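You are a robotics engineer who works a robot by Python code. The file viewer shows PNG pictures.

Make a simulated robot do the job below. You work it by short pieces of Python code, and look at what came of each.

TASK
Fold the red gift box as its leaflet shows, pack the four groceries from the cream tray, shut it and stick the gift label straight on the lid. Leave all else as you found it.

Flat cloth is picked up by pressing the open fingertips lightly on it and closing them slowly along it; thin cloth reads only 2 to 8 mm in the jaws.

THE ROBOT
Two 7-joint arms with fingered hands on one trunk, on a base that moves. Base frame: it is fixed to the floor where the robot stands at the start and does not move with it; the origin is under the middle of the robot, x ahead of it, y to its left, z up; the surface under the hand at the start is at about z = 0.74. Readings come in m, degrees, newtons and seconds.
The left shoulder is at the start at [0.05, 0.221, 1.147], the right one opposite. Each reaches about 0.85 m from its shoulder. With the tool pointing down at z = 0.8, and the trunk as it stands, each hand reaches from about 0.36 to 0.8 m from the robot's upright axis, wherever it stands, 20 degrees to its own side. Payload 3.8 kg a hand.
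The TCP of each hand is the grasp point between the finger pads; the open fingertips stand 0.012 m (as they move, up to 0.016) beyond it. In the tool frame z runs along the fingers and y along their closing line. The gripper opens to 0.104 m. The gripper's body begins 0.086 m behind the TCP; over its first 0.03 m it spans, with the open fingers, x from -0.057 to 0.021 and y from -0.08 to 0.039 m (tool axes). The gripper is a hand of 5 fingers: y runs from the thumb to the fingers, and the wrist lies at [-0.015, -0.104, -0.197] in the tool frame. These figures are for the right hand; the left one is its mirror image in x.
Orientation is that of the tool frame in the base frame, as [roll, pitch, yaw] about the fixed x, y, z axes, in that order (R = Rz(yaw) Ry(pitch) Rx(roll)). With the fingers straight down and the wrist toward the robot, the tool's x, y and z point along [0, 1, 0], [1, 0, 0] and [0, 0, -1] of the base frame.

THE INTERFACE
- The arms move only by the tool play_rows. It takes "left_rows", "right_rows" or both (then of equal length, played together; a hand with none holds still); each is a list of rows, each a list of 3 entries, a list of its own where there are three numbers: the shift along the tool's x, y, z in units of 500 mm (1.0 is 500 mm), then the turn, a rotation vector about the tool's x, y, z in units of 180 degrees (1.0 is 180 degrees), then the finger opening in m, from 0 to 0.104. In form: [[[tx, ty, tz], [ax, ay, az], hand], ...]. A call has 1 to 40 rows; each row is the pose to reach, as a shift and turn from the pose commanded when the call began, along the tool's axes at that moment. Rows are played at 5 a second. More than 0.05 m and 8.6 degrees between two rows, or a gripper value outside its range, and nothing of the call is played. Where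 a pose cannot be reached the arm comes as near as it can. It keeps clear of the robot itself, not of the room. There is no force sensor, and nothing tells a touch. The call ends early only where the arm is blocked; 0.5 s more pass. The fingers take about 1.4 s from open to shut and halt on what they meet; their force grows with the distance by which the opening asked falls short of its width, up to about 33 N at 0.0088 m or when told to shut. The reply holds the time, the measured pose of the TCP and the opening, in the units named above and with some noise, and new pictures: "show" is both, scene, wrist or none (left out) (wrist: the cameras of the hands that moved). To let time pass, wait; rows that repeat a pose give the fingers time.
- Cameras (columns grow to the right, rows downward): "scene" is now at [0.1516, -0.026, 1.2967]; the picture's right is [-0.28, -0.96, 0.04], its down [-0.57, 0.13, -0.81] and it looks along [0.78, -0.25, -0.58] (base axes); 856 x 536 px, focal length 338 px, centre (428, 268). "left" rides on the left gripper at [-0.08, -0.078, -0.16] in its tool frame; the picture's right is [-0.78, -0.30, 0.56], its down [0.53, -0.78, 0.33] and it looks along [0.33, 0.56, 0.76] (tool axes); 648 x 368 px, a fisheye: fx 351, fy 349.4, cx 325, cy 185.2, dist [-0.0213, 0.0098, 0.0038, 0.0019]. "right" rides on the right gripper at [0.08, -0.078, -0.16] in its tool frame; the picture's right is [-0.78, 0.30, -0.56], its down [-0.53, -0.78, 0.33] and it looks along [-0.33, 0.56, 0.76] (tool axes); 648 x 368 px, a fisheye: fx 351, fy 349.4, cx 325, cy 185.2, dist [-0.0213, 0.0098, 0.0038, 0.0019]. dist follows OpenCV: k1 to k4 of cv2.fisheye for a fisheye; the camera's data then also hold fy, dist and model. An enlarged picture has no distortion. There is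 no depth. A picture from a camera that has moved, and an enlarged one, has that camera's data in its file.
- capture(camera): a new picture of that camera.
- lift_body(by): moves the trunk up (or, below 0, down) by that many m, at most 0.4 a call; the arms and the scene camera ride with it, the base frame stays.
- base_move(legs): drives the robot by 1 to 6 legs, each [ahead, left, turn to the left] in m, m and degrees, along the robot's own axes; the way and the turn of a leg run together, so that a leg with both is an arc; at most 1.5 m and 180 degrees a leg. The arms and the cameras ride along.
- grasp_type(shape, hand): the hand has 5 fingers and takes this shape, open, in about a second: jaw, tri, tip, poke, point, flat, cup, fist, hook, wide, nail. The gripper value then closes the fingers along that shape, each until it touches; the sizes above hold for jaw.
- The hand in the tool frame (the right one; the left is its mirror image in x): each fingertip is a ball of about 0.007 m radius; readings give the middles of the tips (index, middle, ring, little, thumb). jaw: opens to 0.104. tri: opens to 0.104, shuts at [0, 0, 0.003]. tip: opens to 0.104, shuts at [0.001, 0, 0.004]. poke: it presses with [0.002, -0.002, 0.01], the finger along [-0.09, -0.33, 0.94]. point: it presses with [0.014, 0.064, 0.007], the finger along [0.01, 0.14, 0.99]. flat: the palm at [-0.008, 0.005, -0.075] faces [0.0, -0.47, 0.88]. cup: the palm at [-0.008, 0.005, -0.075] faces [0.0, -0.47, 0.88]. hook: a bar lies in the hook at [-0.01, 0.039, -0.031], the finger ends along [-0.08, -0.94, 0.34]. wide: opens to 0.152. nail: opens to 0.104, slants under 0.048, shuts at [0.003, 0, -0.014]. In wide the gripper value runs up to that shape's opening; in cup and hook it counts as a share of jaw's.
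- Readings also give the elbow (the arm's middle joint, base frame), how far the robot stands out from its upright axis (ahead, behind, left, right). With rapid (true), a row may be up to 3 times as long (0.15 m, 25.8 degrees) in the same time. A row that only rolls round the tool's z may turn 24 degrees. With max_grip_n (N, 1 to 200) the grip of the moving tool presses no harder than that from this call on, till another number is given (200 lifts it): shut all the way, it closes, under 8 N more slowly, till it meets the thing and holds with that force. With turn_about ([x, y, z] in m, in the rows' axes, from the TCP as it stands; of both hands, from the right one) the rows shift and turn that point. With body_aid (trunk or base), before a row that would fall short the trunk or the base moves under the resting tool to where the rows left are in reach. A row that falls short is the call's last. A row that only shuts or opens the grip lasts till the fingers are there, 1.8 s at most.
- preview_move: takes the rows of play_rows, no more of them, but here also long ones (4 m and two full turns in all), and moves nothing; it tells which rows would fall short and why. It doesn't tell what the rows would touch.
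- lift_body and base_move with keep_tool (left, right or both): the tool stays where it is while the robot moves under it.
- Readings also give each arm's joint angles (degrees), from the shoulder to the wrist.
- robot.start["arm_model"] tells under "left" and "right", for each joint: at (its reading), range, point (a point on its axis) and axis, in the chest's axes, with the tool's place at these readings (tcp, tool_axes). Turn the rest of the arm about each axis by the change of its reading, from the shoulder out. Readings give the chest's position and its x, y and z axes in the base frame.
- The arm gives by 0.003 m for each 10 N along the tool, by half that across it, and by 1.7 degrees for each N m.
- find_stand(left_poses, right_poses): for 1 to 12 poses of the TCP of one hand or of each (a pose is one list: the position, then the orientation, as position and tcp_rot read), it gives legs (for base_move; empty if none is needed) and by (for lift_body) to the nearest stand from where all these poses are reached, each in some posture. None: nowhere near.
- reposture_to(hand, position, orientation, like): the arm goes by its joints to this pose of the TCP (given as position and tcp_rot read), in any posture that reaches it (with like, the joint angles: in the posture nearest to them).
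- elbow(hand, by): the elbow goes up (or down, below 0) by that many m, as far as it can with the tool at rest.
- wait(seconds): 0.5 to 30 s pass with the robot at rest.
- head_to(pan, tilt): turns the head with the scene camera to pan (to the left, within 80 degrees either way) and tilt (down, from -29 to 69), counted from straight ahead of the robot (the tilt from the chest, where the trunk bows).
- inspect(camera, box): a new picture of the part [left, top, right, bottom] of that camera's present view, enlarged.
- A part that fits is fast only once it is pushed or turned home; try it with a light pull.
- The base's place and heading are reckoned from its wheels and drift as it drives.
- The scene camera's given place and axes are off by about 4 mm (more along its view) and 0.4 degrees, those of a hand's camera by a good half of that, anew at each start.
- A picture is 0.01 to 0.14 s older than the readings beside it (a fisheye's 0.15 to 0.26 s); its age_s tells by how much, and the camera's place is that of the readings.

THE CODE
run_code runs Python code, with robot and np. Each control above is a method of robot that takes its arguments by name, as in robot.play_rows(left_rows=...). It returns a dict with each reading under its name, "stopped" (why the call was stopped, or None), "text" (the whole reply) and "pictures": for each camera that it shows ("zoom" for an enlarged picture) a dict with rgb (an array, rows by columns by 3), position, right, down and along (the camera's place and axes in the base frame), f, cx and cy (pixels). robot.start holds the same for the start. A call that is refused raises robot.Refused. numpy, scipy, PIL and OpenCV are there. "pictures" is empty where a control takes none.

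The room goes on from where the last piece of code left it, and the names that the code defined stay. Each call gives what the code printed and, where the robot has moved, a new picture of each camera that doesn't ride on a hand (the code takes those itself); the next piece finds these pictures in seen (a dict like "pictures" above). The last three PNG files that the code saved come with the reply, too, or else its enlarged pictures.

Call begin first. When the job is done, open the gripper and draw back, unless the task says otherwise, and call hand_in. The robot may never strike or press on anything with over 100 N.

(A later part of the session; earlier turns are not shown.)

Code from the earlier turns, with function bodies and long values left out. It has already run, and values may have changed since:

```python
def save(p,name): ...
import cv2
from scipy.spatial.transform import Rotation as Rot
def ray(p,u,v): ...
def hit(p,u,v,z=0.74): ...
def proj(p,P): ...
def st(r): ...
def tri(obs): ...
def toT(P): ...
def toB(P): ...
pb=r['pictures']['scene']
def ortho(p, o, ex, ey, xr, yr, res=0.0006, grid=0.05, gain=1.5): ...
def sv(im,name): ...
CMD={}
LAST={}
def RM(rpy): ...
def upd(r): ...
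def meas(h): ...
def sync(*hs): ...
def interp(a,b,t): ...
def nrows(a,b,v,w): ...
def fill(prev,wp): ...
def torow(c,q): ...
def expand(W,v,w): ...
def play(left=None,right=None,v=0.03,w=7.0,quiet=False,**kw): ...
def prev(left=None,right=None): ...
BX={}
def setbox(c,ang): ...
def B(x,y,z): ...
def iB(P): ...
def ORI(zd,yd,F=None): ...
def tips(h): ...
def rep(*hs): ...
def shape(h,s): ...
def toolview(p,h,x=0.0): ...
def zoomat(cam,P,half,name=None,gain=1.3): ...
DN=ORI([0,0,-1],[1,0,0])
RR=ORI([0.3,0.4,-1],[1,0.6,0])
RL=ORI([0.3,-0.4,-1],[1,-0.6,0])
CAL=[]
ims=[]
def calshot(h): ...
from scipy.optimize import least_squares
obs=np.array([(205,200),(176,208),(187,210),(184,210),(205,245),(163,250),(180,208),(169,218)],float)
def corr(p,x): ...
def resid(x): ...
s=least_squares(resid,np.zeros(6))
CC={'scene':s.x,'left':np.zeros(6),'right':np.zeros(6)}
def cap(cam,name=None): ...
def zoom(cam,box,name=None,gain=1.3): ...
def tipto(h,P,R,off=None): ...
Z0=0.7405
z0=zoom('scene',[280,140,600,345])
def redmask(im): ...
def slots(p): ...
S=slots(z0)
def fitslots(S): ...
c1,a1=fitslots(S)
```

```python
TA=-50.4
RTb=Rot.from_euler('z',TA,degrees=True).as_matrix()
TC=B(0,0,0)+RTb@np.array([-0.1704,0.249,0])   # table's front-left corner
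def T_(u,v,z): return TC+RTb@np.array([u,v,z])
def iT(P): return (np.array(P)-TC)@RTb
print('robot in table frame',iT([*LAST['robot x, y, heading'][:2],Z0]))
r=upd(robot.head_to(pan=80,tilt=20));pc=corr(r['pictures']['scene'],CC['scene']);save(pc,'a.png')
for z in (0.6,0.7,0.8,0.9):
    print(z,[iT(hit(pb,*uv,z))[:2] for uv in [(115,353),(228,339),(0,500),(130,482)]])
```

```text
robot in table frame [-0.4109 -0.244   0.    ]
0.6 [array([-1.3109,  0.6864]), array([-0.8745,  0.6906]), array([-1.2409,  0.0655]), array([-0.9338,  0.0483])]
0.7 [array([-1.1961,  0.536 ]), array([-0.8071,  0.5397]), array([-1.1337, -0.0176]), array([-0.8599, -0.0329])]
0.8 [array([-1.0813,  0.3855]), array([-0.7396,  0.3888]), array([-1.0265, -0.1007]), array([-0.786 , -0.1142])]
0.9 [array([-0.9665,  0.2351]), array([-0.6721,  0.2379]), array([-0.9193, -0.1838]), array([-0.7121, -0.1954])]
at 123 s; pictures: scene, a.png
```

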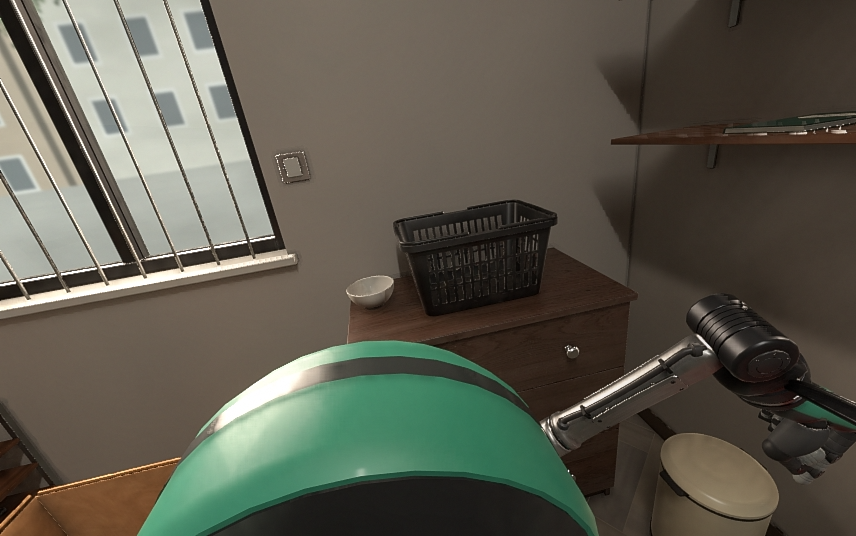

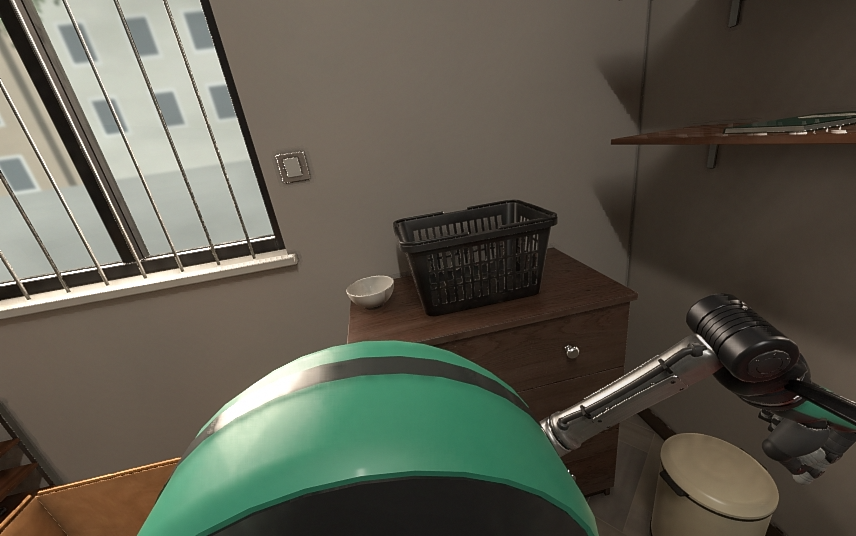

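```python
X,e=tri([(pb,115,353),(pc,37,490)]);print(iT(X)+[0,0,Z0],e)
print([iT(hit(pb,*uv,X[2]))[:2] for uv in [(115,353),(228,339),(0,500),(130,482)]])
X,e=tri([(pb,494,278),(pc,637,297)]);print('drawers top corner',iT(X)+[0,0,Z0],e)
r=upd(robot.head_to(pan=0,tilt=45))
BXsave=dict(BX)
setbox(T_(0.09,-0.075,0),TA)
def flatpose(h,P,yd,tilt=0,roll=0):
    # P: middle fingertip centre (box frame); yd horizontal direction of the fingers
    yd=np.array([*yd,0.]);yd/=np.linalg.norm(yd)
    R=ORI([0,0,-1],yd)@Rot.from_euler('x',-tilt,degrees=True).as_matrix()@Rot.from_euler('y',roll,degrees=True).as_matrix()
    off=np.array([-0.0093 if h=='right' else 0.0093,0.1063,-0.0197])
    return (B(*P)-R@off,R)
def fs(left=None,right=None):
    f=lambda L:[list(map(float,q[0]))+list(map(float,Rot.from_matrix(q[1]).as_euler('xyz',degrees=True))) for q in L]
    kw={}
    if left: kw['left_poses']=f(left)
    if right: kw['right_poses']=f(right)
    return robot.find_stand(**kw)['text']
print(prev(left=[flatpose('left',(-0.125,0.05,-0.015),(1,-0.6))]))
print(prev(left=[flatpose('left',(-0.125,0.05,-0.015),(1,-0.0))]))
print(prev(left=[flatpose('left',(0.2,0.09,-0.015),(0.3,-1))]))
print(prev(left=[flatpose('left',(0.2,0.09,-0.015),(0,-1))]))
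print(prev(right=[(B(0.01,-0.02,0.01),ORI([0,0,-1],[0,1,0]))]))
BX.update(BXsave)
```

```text
[-1.1791  0.5122  0.7228] [array([-1.1, -1.5]), array([2.1, 2.3])]
[array([-1.1699,  0.5016]), array([-0.7917,  0.5053]), array([-1.1092, -0.0366]), array([-0.8431, -0.0515])]
drawers top corner [0.3322 0.6013 0.822 ] [array([ 0.1, -0.5]), array([-0.1,  0.9])]
every row is in reach
left fingertips at the last pose, as now bent (base frame): [[0.716, 0.409, 0.705], [0.726, 0.415, 0.755], [0.742, 0.421, 0.764], [0.753, 0.424, 0.77], [0.712, 0.412, 0.749]]
every row is in reach
left fingertips at the last pose, as now bent (base frame): [[0.667, 0.38, 0.705], [0.673, 0.391, 0.755], [0.683, 0.403, 0.764], [0.691, 0.413, 0.77], [0.662, 0.381, 0.749]]
left hand would fall short: row 1 (row 1: the arm is stretched; short by 0.051 m and 12.0 degrees; the last pose is in reach with the trunk moved by -0.2 m; with body_aid the robot looks for a place from which the rows are in reach)
left fingertips at the last pose, as now bent (base frame): [[1.03, 0.175, 0.705], [1.042, 0.173, 0.755], [1.057, 0.167, 0.764], [1.068, 0.162, 0.77], [1.029, 0.181, 0.749]]
left hand would fall short: row 1 (row 1: the arm is stretched; short by 0.089 m and 25.0 degrees; the last pose is in reach with the trunk moved by -0.2 m; with body_aid the robot looks for a place from which the rows are in reach)
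left fingertips at the last pose, as now bent (base frame): [[1.055, 0.157, 0.705], [1.066, 0.152, 0.755], [1.079, 0.142, 0.764], [1.088, 0.134, 0.77], [1.056, 0.163, 0.749]]
every row is in reach
right fingertips at the last pose, as now bent (base frame): [[0.775, 0.159, 0.749], [0.778, 0.148, 0.799], [0.786, 0.133, 0.807], [0.792, 0.124, 0.813], [0.769, 0.16, 0.793]]
at 125 s; pictures: scene
```

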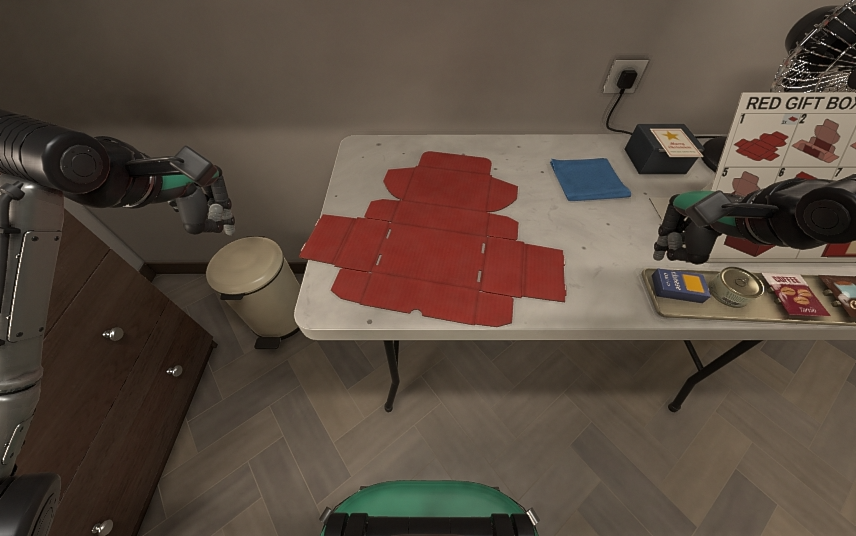

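```python
shape('right','jaw');play(right=[(None,None,0.09)],quiet=True)
RH=ORI([0,0,-1],[0,1,0])
play(left=[(T_(-0.05,0.25,0.2),None)],right=[(B(0.02,-0.03,0.1),RH)])
play(right=[(B(0.02,-0.02,0.025),RH)])
print(np.array([iB(t) for t in tips('right')]))
play(right=[(B(0.02,-0.02,0.007),RH)],v=0.005)
print(np.array([iB(t) for t in tips('right')]))
```

```text
left box [-0.3177  0.4459  0.2017] err [-0.0019  0.0011  0.0017] rot 0.2 g 0.0 j [-1.4, 35.6, 50.7, 121.2, 56.0, -99.6, -14.3] elb [-0.6249  0.2957  0.1824]
right box [ 0.0185 -0.0296  0.102 ] err [-0.0015  0.0004  0.002 ] rot 0.4 g 0.0915 j [60.6, 13.1, -37.8, 63.8, 66.4, -79.8, -51.5] elb [-0.2324 -0.3172  0.2497]
right box [ 0.0196 -0.017   0.0262] err [-0.0004  0.003   0.0012] rot 0.2 g 0.0915 j [57.7, 8.9, -39.1, 53.2, 65.0, -71.7, -59.2] elb [-0.2439 -0.2997  0.2368]
[[ 0.0146  0.031   0.0198]
 [ 0.0303  0.035   0.0222]
 [ 0.0463  0.0363  0.0261]
 [ 0.0607  0.0355  0.0425]
 [ 0.0202 -0.0705  0.023 ]]
right box [ 0.0214 -0.0184  0.0121] err [0.0014 0.0016 0.0051] rot 0.8 g 0.0884 j [57.2, 8.2, -38.5, 50.5, 65.7, -69.9, -62.2] elb [-0.2451 -0.2981  0.2335]
[[ 0.0153  0.0333  0.0091]
 [ 0.0323  0.0329  0.01  ]
 [ 0.048   0.0349  0.013 ]
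 [ 0.0624  0.0338  0.0295]
 [ 0.022  -0.0719  0.008 ]]
at 133 s; pictures: scene
```

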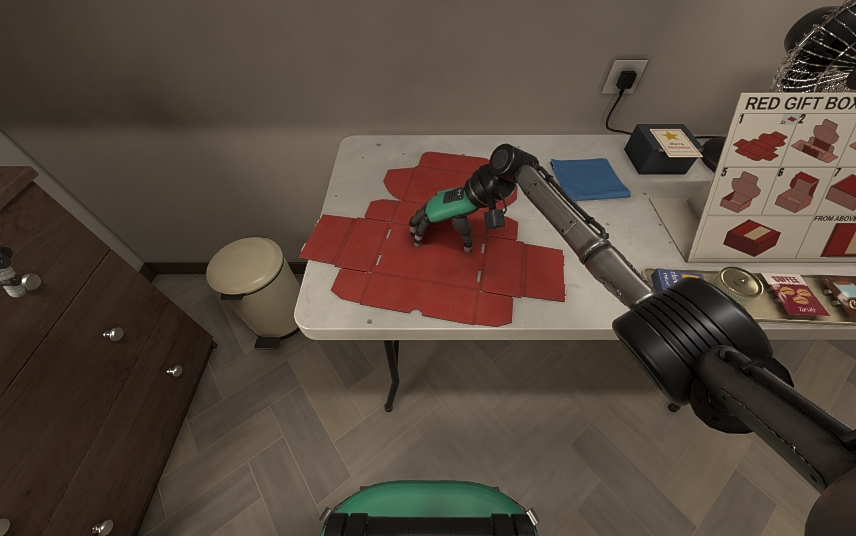

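```python
def carry(h,cnew,anew,v=0.012,w=3,frac=1.0,**kw):
    p,R,g=CMD[h];pl=iB(p);Rl=BX['R'].T@R
    setbox(BX['c']+(np.array([cnew[0],cnew[1],0])-BX['c'])*frac,BX['a']+(anew-BX['a'])*frac)
    return play(**{h:[(B(*pl),BX['R']@Rl)]},v=v,w=w,**kw)
play(right=[(B(0.02,-0.02,0.008),RH)],quiet=True)
carry('right',T_(0.09,-0.072,0),TA,frac=0.5)
z0=zoom('scene',[240,140,600,370])
sv(ortho(z0,B(0,0,0.0015),BX['R'][:,0],BX['R'][:,1],(-0.24,0.38),(-0.3,0.3),res=0.0008),'a.png')
```

```text
right box [ 0.0216 -0.0187  0.0137] err [0.0016 0.0013 0.0057] rot 1.0 g 0.0879 j [55.6, 1.3, -42.9, 53.9, 61.4, -68.8, -57.1] elb [-0.2369 -0.313   0.2268]
at 136 s; pictures: scene, a.png
```

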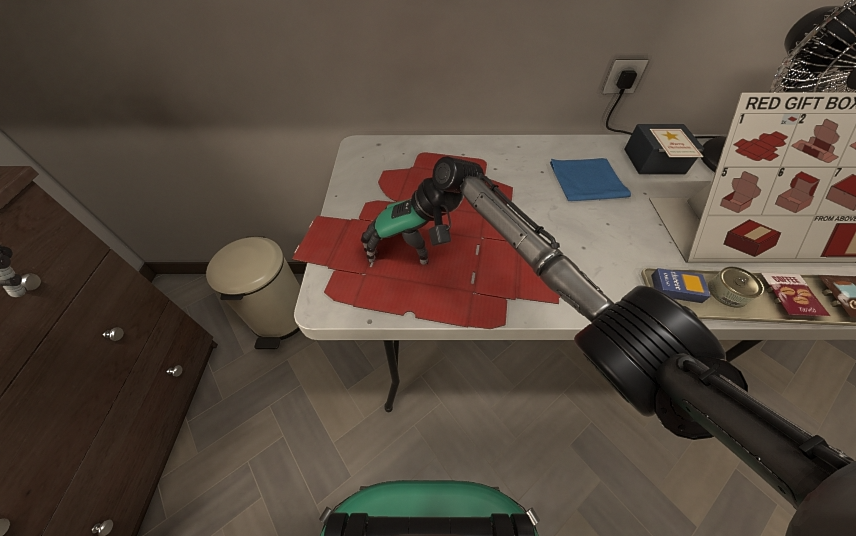

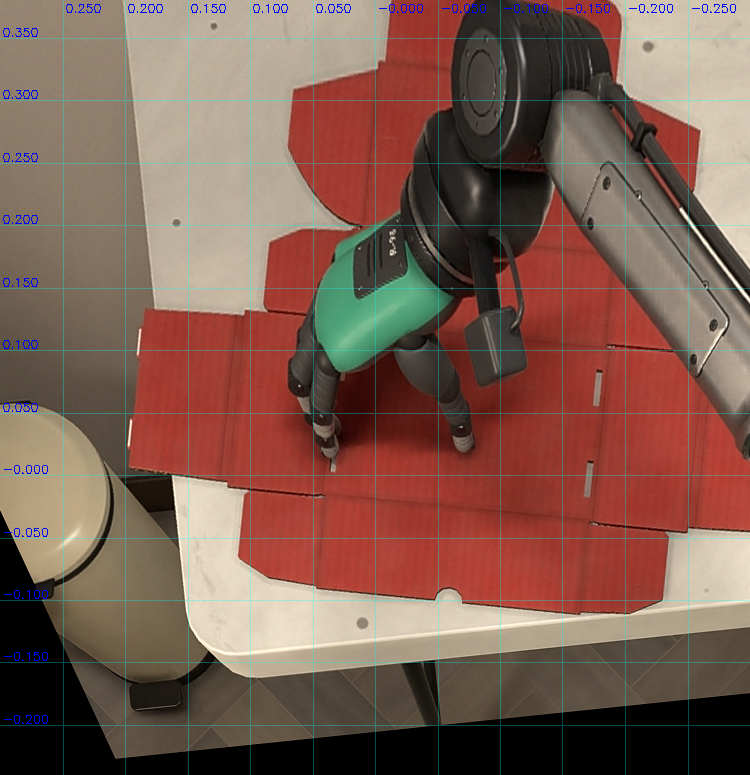

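```python
p,R,g=CMD['right'];play(right=[(p+[0,0,0.04],R)],quiet=True)
# wire model of the blank
def rx(a): return Rot.from_euler('x',a,degrees=True).as_matrix()
def ry(a): return Rot.from_euler('y',a,degrees=True).as_matrix()
def rz(a): return Rot.from_euler('z',a,degrees=True).as_matrix()
ANG=dict(F=0,Bk=0,lid=0,tuck=0,eFL=0,eFR=0,eBL=0,eBR=0,dL=0,dR=0,sL=0,sR=0,tL=0,tR=0,iL=0,iR=0)
def model(A=None):
    A={**ANG,**(A or {})};out={};zz=0.001
    def H(Rm,p):
        M=np.eye(4);M[:3,:3]=Rm;M[:3,3]=np.array(p)-Rm@np.array(p);return M
    def put(n,M,pts): out[n]=np.array([(M@np.array([x,y,zz,1]))[:3] for x,y in pts])
    I=np.eye(4);put('base',I,[(-.0693,-.1085),(.0693,-.1085),(.0693,.1085),(-.0693,.1085)])
    for sx,nm,k in((-1,'F','F'),(1,'Bk','B')):
        M=H(ry(-sx*A[nm]),(sx*.0693,0,zz));put(nm,M,[(sx*.0693,-.1055),(sx*.145,-.1055),(sx*.145,.1055),(sx*.0693,.1055)])
        for sy,s in((1,'L'),(-1,'R')):
            E=M@H(rx(sy*A['e'+k+s]),(0,sy*.1055,zz))
            put('e'+k+s,E,[(sx*x,sy*y) for x,y in[(.0725,.1055),(.0725,.167),(.076,.1705),(.1265,.1705),(.140,.146),(.1425,.1055)]])
        if sx==1:
            L=M@H(ry(-A['lid']),(.145,0,zz));put('lid',L,[(.145,-.098),(.2795,-.098),(.2795,.098),(.145,.098)])
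            U=L@H(ry(-A['tuck']),(.2795,0,zz));put('tuck',U,[(.2795,-.0925),(.328,-.0925),(.342,-.086),(.349,-.072),(.349,.072),(.342,.086),(.328,.0925),(.2795,.0925)])
            for sy,s in((1,'L'),(-1,'R')):
                D=L@H(rx(sy*A['d'+s]),(0,sy*.098,zz));put('d'+s,D,[(x,sy*y) for x,y in[(.147,.098),(.150,.113),(.160,.129),(.180,.148),(.203,.1635),(.25,.1635),(.273,.098)]])
    for sy,s in((1,'L'),(-1,'R')):
        M=H(rx(sy*A['s'+s]),(0,sy*.1085,zz));put('s'+s,M,[(-.071,sy*.1085),(.071,sy*.1085),(.071,sy*.1845),(-.071,sy*.1845)])
        M=M@H(rx(sy*A['t'+s]),(0,sy*.1845,zz));put('t'+s,M,[(-.0665,sy*.1845),(.0665,sy*.1845),(.0665,sy*.1912),(-.0665,sy*.1912)])
        M=M@H(rx(sy*A['i'+s]),(0,sy*.1912,zz));put('i'+s,M,[(-.0665,sy*.1912),(.0665,sy*.1912),(.064,sy*.2645),(-.064,sy*.2645)])
        for sx in(1,-1): put('slot%d%d'%(sx,sy),I,[(sx*.0225,sy*.1),(sx*.051,sy*.1),(sx*.051,sy*.1045),(sx*.0225,sy*.1045)])
    return out
def overlay(p,name,A=None,gain=1.5,only=None,scale=1.5):
    im=np.clip(p['rgb']*float(gain),0,255).astype(np.uint8);im=cv2.resize(im,None,fx=scale,fy=scale,interpolation=cv2.INTER_CUBIC);ov=im.copy()
    for n_,P in model(A).items():
        if only and n_ not in only: continue
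        Q=np.vstack([np.linspace(P[i],P[(i+1)%len(P)],6) for i in range(len(P))])
        uv=proj(p,np.array([B(*q) for q in Q]))*scale-0.5
        cv2.polylines(ov,[np.round(uv*16).astype(np.int32)],True,(0,255,255),1,cv2.LINE_AA,4)
    im=cv2.addWeighted(im,0.35,ov,0.65,0)
    if name: sv(im,name)
    return im
def boxzoom(name=None,pts=None,m=12,cam='scene'):
    p=cap(cam);P=np.vstack(list(model().values())) if pts is None else np.array(pts)
    uv=proj(p,np.array([B(*q) for q in P]));H,W=p['rgb'].shape[:2]
    a=uv.min(0)-m;b=uv.max(0)+m
    return zoom(cam,[max(0,a[0]),max(0,a[1]),min(W,b[0]),min(H,b[1])],name)
def fitpts(obs,free=(),pose=True,verbose=True):
    # obs: (picture,u,v,panel,vertex index)
    c0=BX['c'].copy();a0=BX['a'];R0=BX['R'].copy()
    def un(x):
        d=x[:3] if pose else np.zeros(3)
        return c0+R0@np.array([d[0],d[1],0])*0.01,a0+d[2],{k:ANG[k]+x[3+i] for i,k in enumerate(free)}
    def f(x):
        cc,aa,A=un(x);M=model(A);Rm=rz(aa);r_=[]
        for p,u,v,n_,i in obs: r_+=list(proj(p,cc+Rm@(M[n_][i]+[0,0,Z0]))[0]-[u,v])
        return np.array(r_+list(x*0.003))
    s=least_squares(f,np.zeros(3+len(free)));cc,aa,A=un(s.x);setbox(cc,aa);ANG.update({k:float(v) for k,v in A.items()})
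    if verbose: print('box',iT(B(0,0,0))[:2],'yaw %.1f'%(aa-TA),{k:round(float(v),1) for k,v in A.items()},'res',np.round(f(s.x)[:2*len(obs)],1))
def fitflat(p,use=None,it=(0.02,0.008,0.003)):
    # outline fit of the panels that lie flat
    res=0.001;xr=(-0.3,0.45);yr=(-0.4,0.4)
    im=ortho(p,B(0,0,0.001),BX['R'][:,0],BX['R'][:,1],xr,yr,res=res,grid=0,gain=1)
    red=redmask(im);g=im.astype(float);tab=(g[...,1]>85)&(g[...,0]<1.3*g[...,1])&(g[...,0]>g[...,1]*0.95)
    M=model();allm=np.zeros(red.shape,np.uint8)
    best=None;S=red.astype(np.float32)-tab.astype(np.float32)
    def mask(d):
        m=np.zeros(red.shape,np.uint8)
        for n_,P in M.items():
            if n_.startswith('slot'): continue
            Q=P@rz(d[2]).T+[d[0],d[1],0]
            uv=np.stack([(yr[1]-Q[:,1])/res,(xr[1]-Q[:,0])/res],1)
            cv2.fillPoly(m,[np.round(uv*16).astype(np.int32)],255,cv2.LINE_AA,4)
        return m/255.
    from scipy.optimize import minimize
    f=lambda x:-(mask(x*[0.01,0.01,3])*S).sum()
    s=minimize(f,np.zeros(3),method='Nelder-Mead',options=dict(initial_simplex=np.vstack([np.zeros(3),np.eye(3)*2]),xatol=0.01,fatol=1))
    d=s.x*[0.01,0.01,3];setbox(B(d[0],d[1],0),BX['a']+d[2]);print('moved',d,'box',iT(B(0,0,0))[:2],'yaw %.1f'%(BX['a']-TA))
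z0=zoom('scene',[240,140,600,370]);fitflat(z0);overlay(z0,'a.png')
```

```text
moved [ 0.0434 -0.0703 -5.7317] box [ 0.1663 -0.2348] yaw -11.5
at 136 s; pictures: scene, a.png
```

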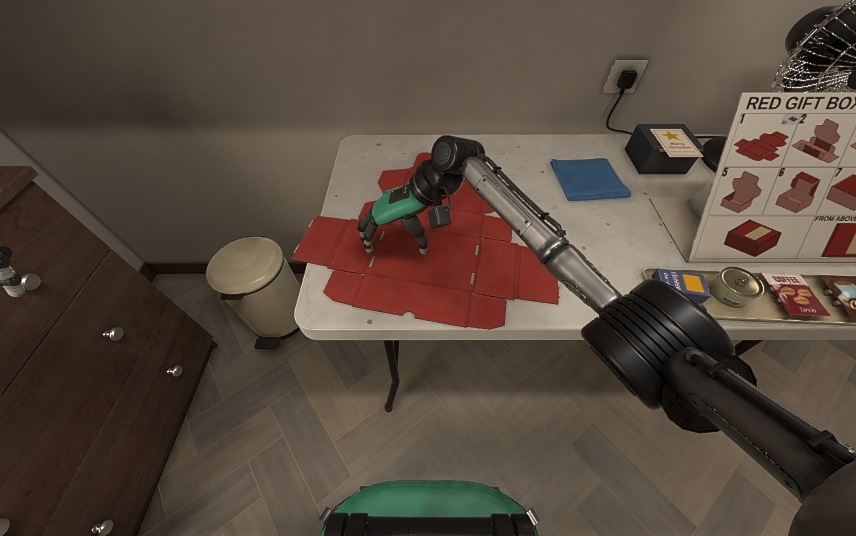

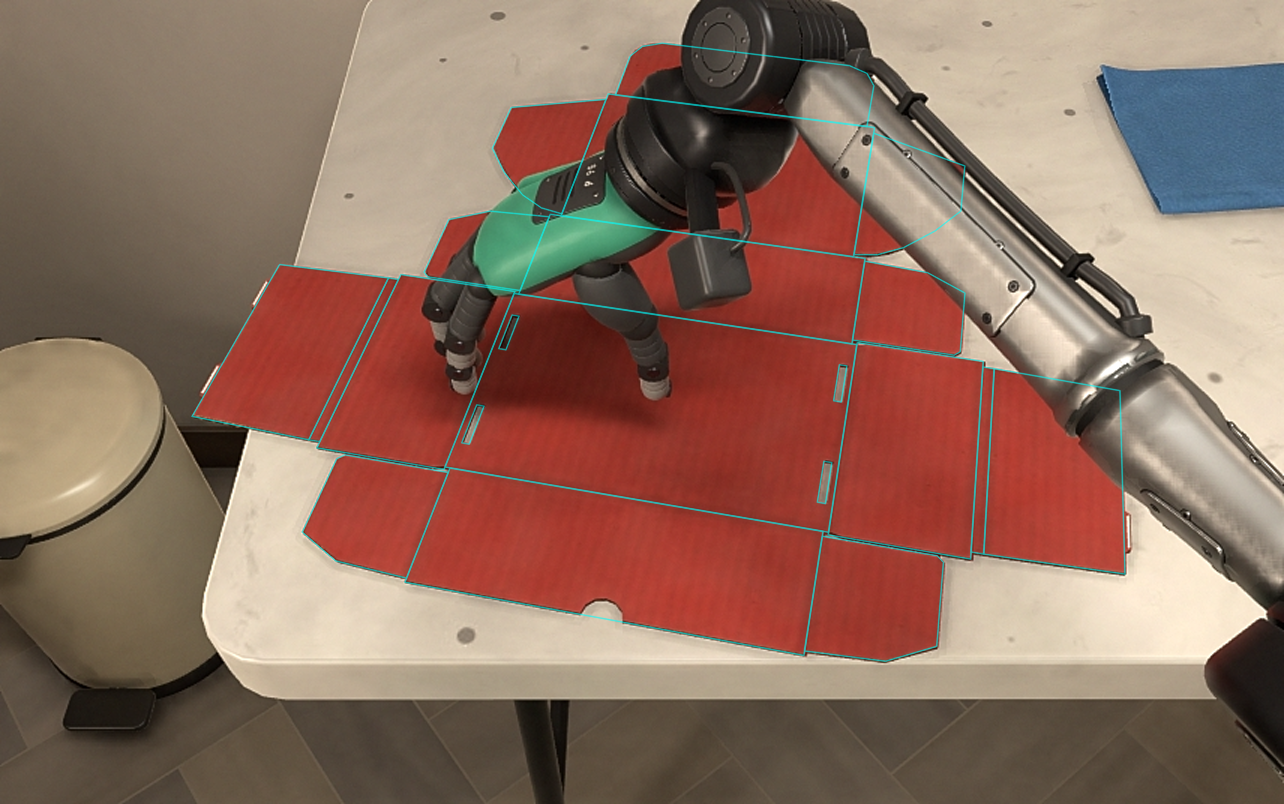

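```python
def trydrag(zc,d,h='right',at=(0.02,-0.02)):
    RH=ORI([0,0,-1],[0,1,0])
    play(right=[(B(*at,0.03),RH)],quiet=True)
    play(right=[(B(*at,zc),RH)],v=0.005)
    p,R,g=CMD[h];play(right=[(p+RTb@np.array([*d,0]),R)],v=0.004,quiet=True)
    print(' end z',iB(meas(h)[0])[2],[round(iB(t)[2],4) for t in tips(h)])
    p,R,g=CMD[h];play(right=[(p+[0,0,0.02],R)],quiet=True)
    z=zoom('scene',[240,140,600,370]);fitflat(z)
trydrag(0.0115,(-0.01,0.025))
trydrag(0.010,(-0.01,0.025))
```

```text
right box [ 0.0195 -0.0192  0.013 ] err [-0.0005  0.0008  0.0015] rot 0.2 g 0.0885 j [56.3, 7.2, -38.2, 52.5, 63.1, -70.3, -59.6] elb [-0.2423 -0.3014  0.231 ]
 end z 0.014899999999999913 [np.float64(0.0115), np.float64(0.0114), np.float64(0.0155), np.float64(0.0319), np.float64(0.0111)]
moved [-0.0002 -0.0004 -0.0969] box [ 0.1661 -0.2352] yaw -11.6
right box [ 0.0211 -0.0201  0.0142] err [ 0.0011 -0.0001  0.0042] rot 0.5 g 0.0882 j [56.3, 6.9, -37.6, 52.0, 62.9, -70.4, -60.1] elb [-0.2415 -0.2999  0.2292]
 end z 0.013399999999999967 [np.float64(0.0101), np.float64(0.0107), np.float64(0.0141), np.float64(0.0305), np.float64(0.0095)]
moved [-0.0004  0.      0.0111] box [ 0.1657 -0.2351] yaw -11.6
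at 146 s; pictures: scene, 201_zoom.png, 206_zoom.png
```

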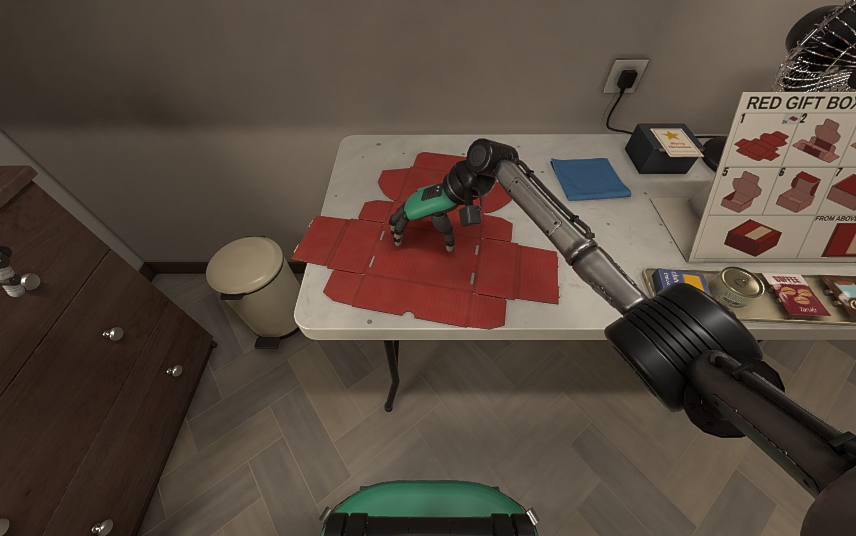

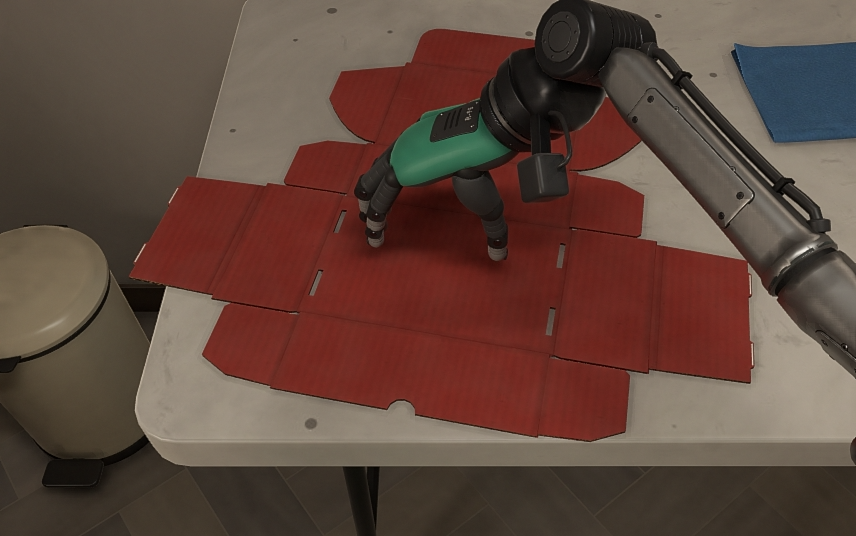

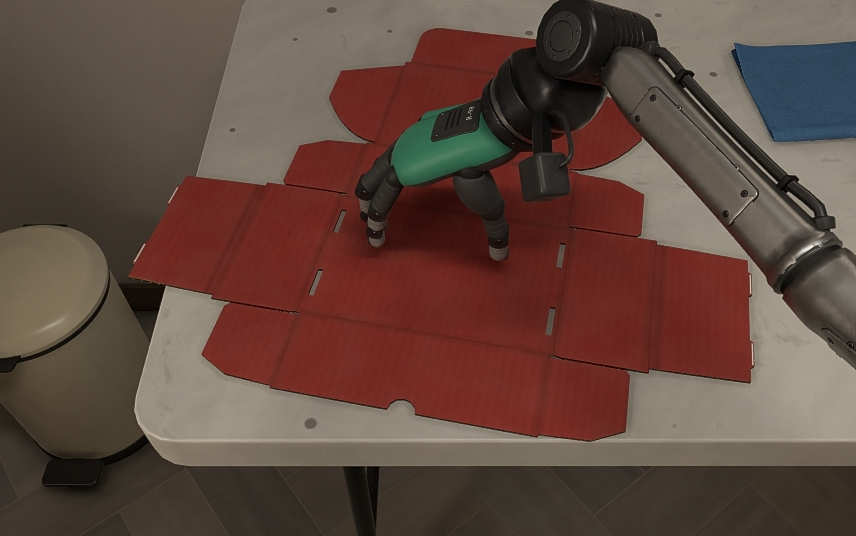

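```python
trydrag(0.007,(-0.01,0.025))
trydrag(0.004,(-0.01,0.025))
sv(np.zeros((8,8,3),np.uint8),'n.png')
```

```text
right box [ 0.0209 -0.0183  0.0132] err [0.0009 0.0017 0.0062] rot 0.7 g 0.088 j [56.5, 7.3, -38.8, 52.1, 64.0, -69.6, -60.0] elb [-0.2383 -0.3041  0.2275]
 end z 0.01419999999999999 [np.float64(0.0112), np.float64(0.011), np.float64(0.0152), np.float64(0.0317), np.float64(0.0101)]
moved [-0.0007  0.0015 -0.0036] box [ 0.1653 -0.2334] yaw -11.6
right box [ 0.0224 -0.0186  0.0128] err [0.0024 0.0014 0.0088] rot 0.9 g 0.0874 j [56.2, 7.1, -38.2, 52.0, 63.6, -69.5, -60.2] elb [-0.2402 -0.3041  0.2287]
 end z 0.012600000000000167 [np.float64(0.0098), np.float64(0.0096), np.float64(0.014), np.float64(0.0305), np.float64(0.0081)]
moved [-0.0013  0.0021 -0.0704] box [ 0.1644 -0.2311] yaw -11.7
at 156 s; pictures: scene, n.png
```

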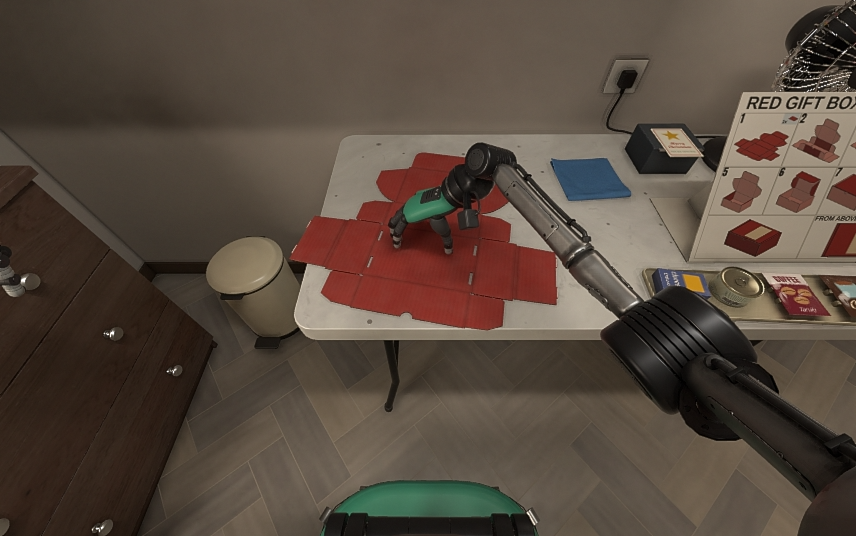

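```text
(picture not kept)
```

```python
p,R,g=CMD['right'];play(right=[(p+[0,0,0.06],R)],quiet=True)
shape('right','poke')
def settle(*hs,n=3):
    # re-base the tracked command on averaged readings (free air only)
    acc={h:[] for h in hs}
    for i in range(n):
        upd(robot.wait(seconds=0.5))
        for h in hs: acc[h].append(meas(h)[0])
    for h in hs: CMD[h]=(np.mean(acc[h],0),CMD[h][1],CMD[h][2])
def PK(h,P,R): return tipto(h,B(*P),R)
RPL=ORI([0.25,-0.1,-1],[1,-0.2,0]);RPR=ORI([0.25,0.1,-1],[1,0.2,0])
play(left=[PK('left',(0.086,0.186,0.06),RPL)],right=[PK('right',(0.086,-0.186,0.06),RPR)])
play(left=[PK('left',(0.086,0.186,0.025),RPL)],right=[PK('right',(0.086,-0.186,0.025),RPR)])
settle('left','right')
play(left=[PK('left',(0.086,0.186,0.0055),RPL)],right=[PK('right',(0.086,-0.186,0.0055),RPR)],v=0.005)
print(iB(tips('left')[0]),iB(tips('right')[0]))
z=boxzoom();overlay(z,'a.png')
```

```text
left box [0.0832 0.1902 0.0662] err [-0.0015  0.0018  0.0037] rot 0.4 g 0.0 j [43.8, 13.3, -11.2, 67.8, 37.1, -52.8, -21.3] elb [-0.3876  0.1954  0.1902]
right box [ 0.0836 -0.1873  0.0632] err [-0.0011  0.0011  0.0007] rot 0.3 g 0.0001 j [27.2, 20.1, -19.0, 96.3, 8.3, -58.3, 25.0] elb [-0.336  -0.4026  0.1531]
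left box [0.0836 0.1895 0.0301] err [-0.0011  0.0011  0.0026] rot 0.2 g 0.0 j [43.1, 12.4, -11.5, 62.5, 38.7, -47.7, -25.0] elb [-0.3875  0.1877  0.1874]
right box [ 0.0845 -0.1878  0.0296] err [-0.0002  0.0007  0.0021] rot 0.2 g 0.0001 j [25.5, 19.2, -19.6, 92.4, 6.6, -53.1, 25.4] elb [-0.3466 -0.3991  0.1494]
left box [0.0857 0.1882 0.0095] err [ 0.0009 -0.0002  0.0015] rot 0.4 g 0.0 j [43.7, 13.0, -14.3, 58.3, 41.5, -43.6, -26.2] elb [-0.3847  0.1927  0.1888]
right box [ 0.0864 -0.1883  0.0085] err [0.0016 0.0001 0.0005] rot 0.1 g 0.0001 j [25.0, 18.7, -19.9, 89.0, 5.8, -49.4, 25.4] elb [-0.3468 -0.3955  0.1475]
[0.0868 0.1855 0.0067] [ 0.0755 -0.1862  0.0063]
at 167 s; pictures: scene, a.png
```

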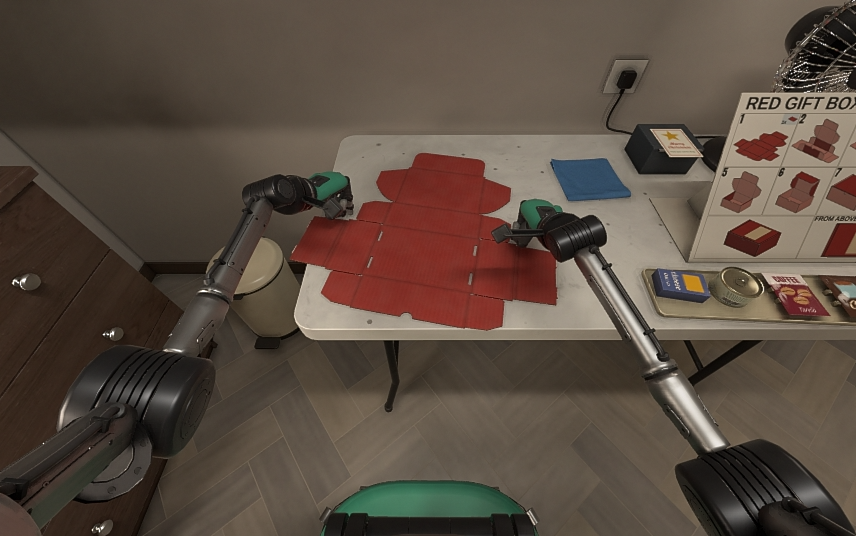

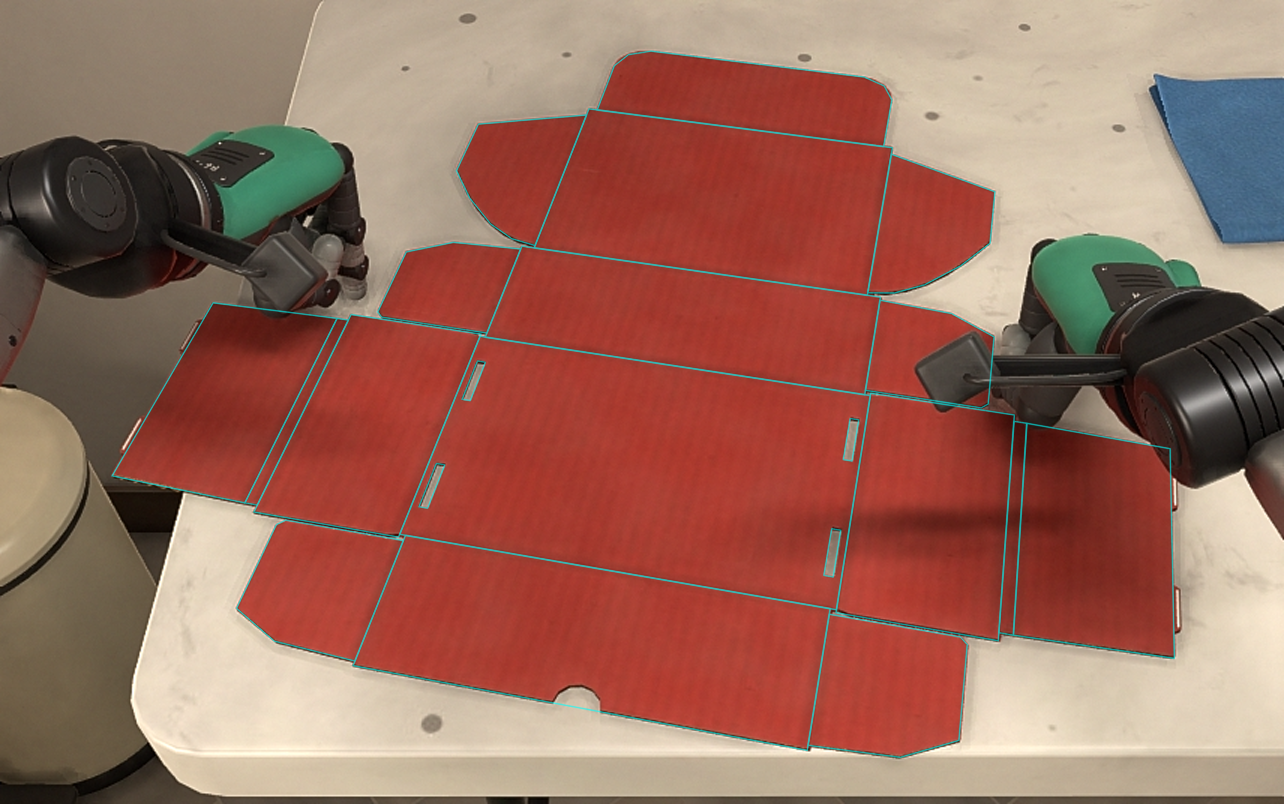

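```python
print(LAST['right_fingertips'],LAST['left_fingertips'])
def OFF(h,i=0): return np.array(LAST[h+'_fingertips'][i])
def PK(h,P,R,i=0): return tipto(h,B(*P),R,OFF(h,i))
play(left=[PK('left',(0.078,0.180,0.0055),RPL)],right=[PK('right',(0.0765,-0.178,0.0055),RPR)],v=0.004)
def carry2(cnew,anew,frac=1.0,v=0.008,w=2,hs=('left','right')):
    L={h:(iB(CMD[h][0]),BX['R'].T@CMD[h][1]) for h in hs}
    setbox(BX['c']+(np.array([cnew[0],cnew[1],0])-BX['c'])*frac,BX['a']+(anew-BX['a'])*frac)
    return play(**{h:[(B(*L[h][0]),BX['R']@L[h][1])] for h in hs},v=v,w=w)
carry2(T_(0.09,-0.072,0),TA,frac=0.4)
print(iB(tips('left')[0]),iB(tips('right')[0]))
z=boxzoom();fitflat(z);overlay(z,'a.png')
```

```text
[[0.0041, -0.0105, -0.0003], [-0.0087, -0.0028, -0.0473], [-0.0251, -0.0074, -0.0551], [-0.0365, -0.0086, -0.0616], [0.0158, 0.0052, -0.0383]] [[-0.0023, 0.0008, 0.0032], [0.0099, -0.004, -0.0473], [0.0257, -0.0074, -0.0566], [0.0374, -0.0084, -0.0611], [-0.0059, -0.0023, -0.0412]]
left box [0.0768 0.1825 0.0085] err [-0.0001 -0.0002  0.0002] rot 0.5 g 0.0 j [41.6, 13.2, -14.3, 61.7, 40.2, -44.1, -24.3] elb [-0.3935  0.1911  0.1836]
right box [ 0.088  -0.1801  0.0083] err [0.0006 0.     0.0006] rot 0.1 g 0.0001 j [25.9, 17.5, -20.4, 88.0, 4.8, -49.5, 25.7] elb [-0.3415 -0.3909  0.1471]
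left box [0.0769 0.1818 0.0084] err [-0.0001 -0.0009  0.0001] rot 0.2 g 0.0 j [30.5, 21.1, -8.7, 75.6, 42.2, -46.8, -21.1] elb [-0.3923  0.1974  0.1625]
right box [ 0.0888 -0.1807  0.0088] err [ 0.0014 -0.0005  0.0011] rot 0.4 g 0.0001 j [25.6, 12.6, -24.7, 89.4, 0.6, -50.8, 26.3] elb [-0.3403 -0.3907  0.1397]
[0.0758 0.1792 0.0061] [ 0.0893 -0.1786  0.006 ]
moved [ 0.0051 -0.0039  1.3008] box [ 0.1393 -0.172 ] yaw -5.7
at 170 s; pictures: scene, a.png
```

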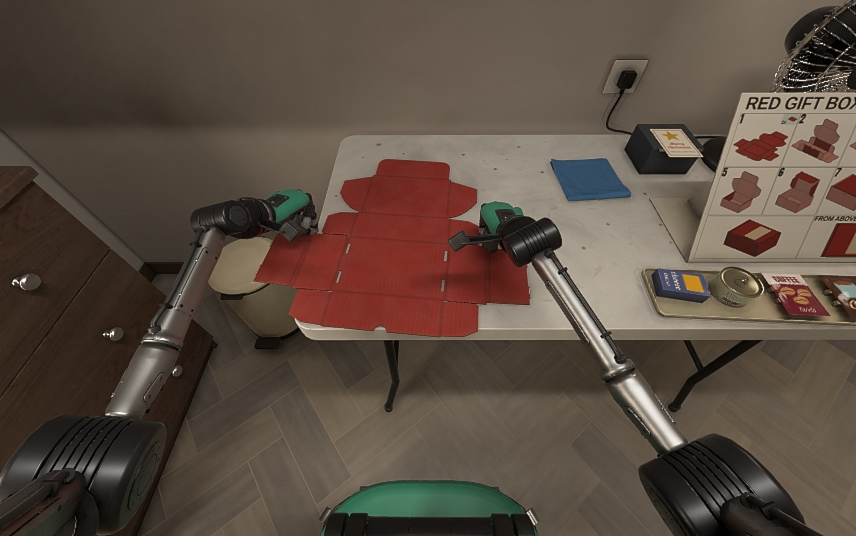

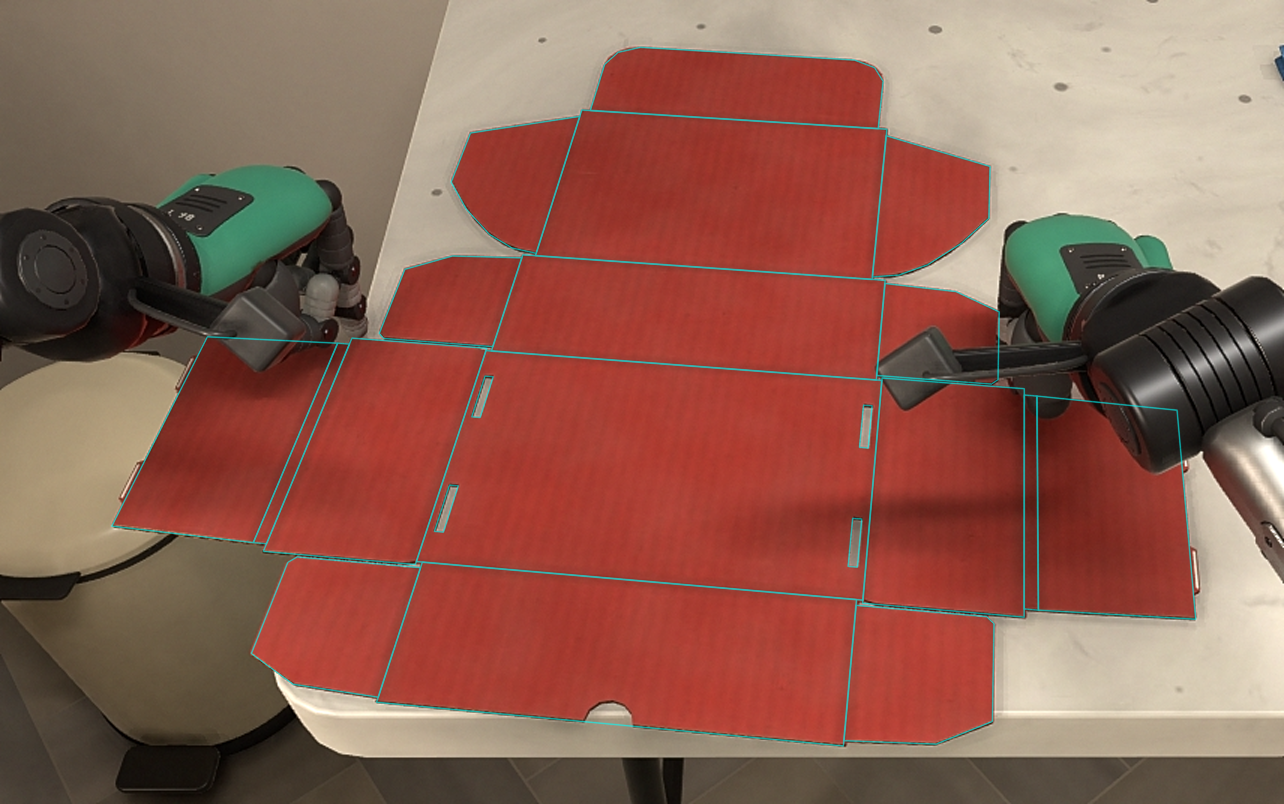

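```python
print(LAST['right_fingertips'][0],LAST['left_fingertips'][0])
play(left=[PK('left',(0.078,0.181,0.0055),RPL)],right=[PK('right',(0.0775,-0.177,0.0055),RPR)],v=0.004,quiet=True)
carry2(T_(0.09,-0.072,0),TA,frac=0.3)
play(left=[PK('left',(0.079,0.181,0.002),RPL)],right=[PK('right',(0.0775,-0.177,0.0055),RPR)],v=0.004,quiet=True)
carry2(T_(0.09,-0.072,0),TA)
print(iB(tips('left')[0]),iB(tips('right')[0]))
z=boxzoom();overlay(z,'a.png')
```

```text
[0.0018, 0.0002, 0.003] [-0.0026, -0.0012, 0.0022]
left box [0.0798 0.1827 0.0072] err [ 0.0004 -0.0007 -0.0006] rot 0.2 g 0.0 j [28.3, 25.5, -6.7, 76.5, 50.8, -48.5, -28.1] elb [-0.3859  0.2149  0.1657]
right box [ 0.0784 -0.181   0.0092] err [ 0.0016 -0.002   0.0009] rot 0.2 g 0.0001 j [26.8, 12.5, -31.3, 90.6, -6.4, -54.6, 37.6] elb [-0.3441 -0.4016  0.1427]
left box [0.0805 0.1836 0.0034] err [ 0.0007 -0.0004 -0.0006] rot 0.3 g 0.0 j [18.0, 32.6, 1.4, 81.8, 59.9, -48.5, -33.3] elb [-0.3809  0.2049  0.1687]
right box [ 0.0841 -0.1823  0.008 ] err [ 0.0007 -0.0022  0.0006] rot 0.5 g 0.0001 j [34.0, 12.4, -46.5, 87.7, -9.1, -58.1, 51.1] elb [-0.3081 -0.4376  0.1551]
[0.0805 0.1803 0.0006] [ 0.0812 -0.1797  0.0059]
at 176 s; pictures: scene, a.png
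```

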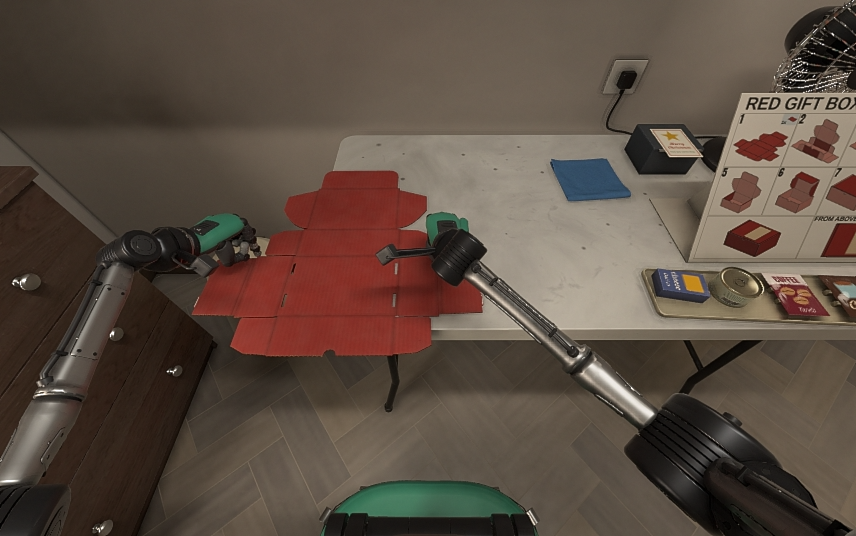

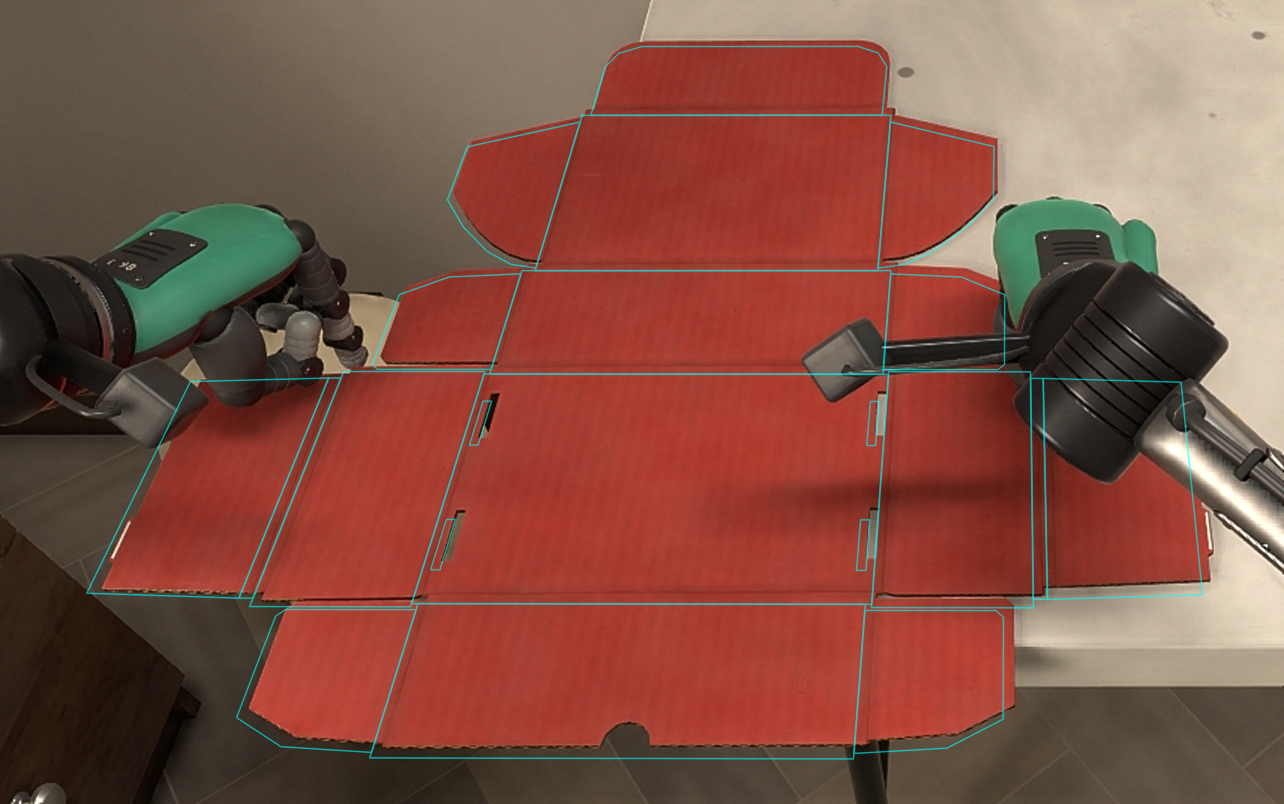

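```python
play(left=[PK('left',(0.088,0.19,0.004),RPL),PK('left',(0.088,0.2,0.12),RPL)],right=[PK('right',(0.086,-0.186,0.01),RPR),PK('right',(0.05,-0.22,0.12),RPR)],quiet=True)
play(left=[(B(-0.05,0.3,0.16),ORI([0,0,-1],[1,-0.4,0]))],right=[(B(-0.05,-0.3,0.16),ORI([0,0,-1],[1,0.4,0]))],quiet=True)
r=upd(robot.base_move(legs=[[0.0,0.17,0]]));sync();print(iT([*LAST['robot x, y, heading'][:2],Z0]),LAST['robot x, y, heading'],r['stopped'])
r=upd(robot.lift_body(by=-0.08));sync();st(r)
r=upd(robot.head_to(pan=0,tilt=42))
z=boxzoom(m=20);fitflat(z);overlay(z,'a.png')
```

```text
[-0.4137 -0.0716  0.    ] [0.4657, 0.5674, -50.7] None
t 183.3 stop None
left [1.1176, 0.513, 0.8239] [179.5, -0.3, 17.8] 0.0 poke elb [0.8611, 0.8017, 0.8823] j [2.9, 50.7, 36.4, 107.7, 72.7, -84.1, -26.3]
right [0.6523, 0.1327, 0.8211] [179.7, 0.0, 61.2] 0.0001 poke elb [0.2759, 0.1736, 0.844] j [33.3, 39.0, -23.7, 136.8, 36.1, -92.5, 26.7]
base [0.4654, 0.5671, -50.8] trunk [-0.145, 0.311] chest [0.4907, 0.5328, 1.068]
moved [ 0.0058 -0.0019  0.6008] box [ 0.0958 -0.0739] yaw 0.6
at 184 s; pictures: scene, a.png
```

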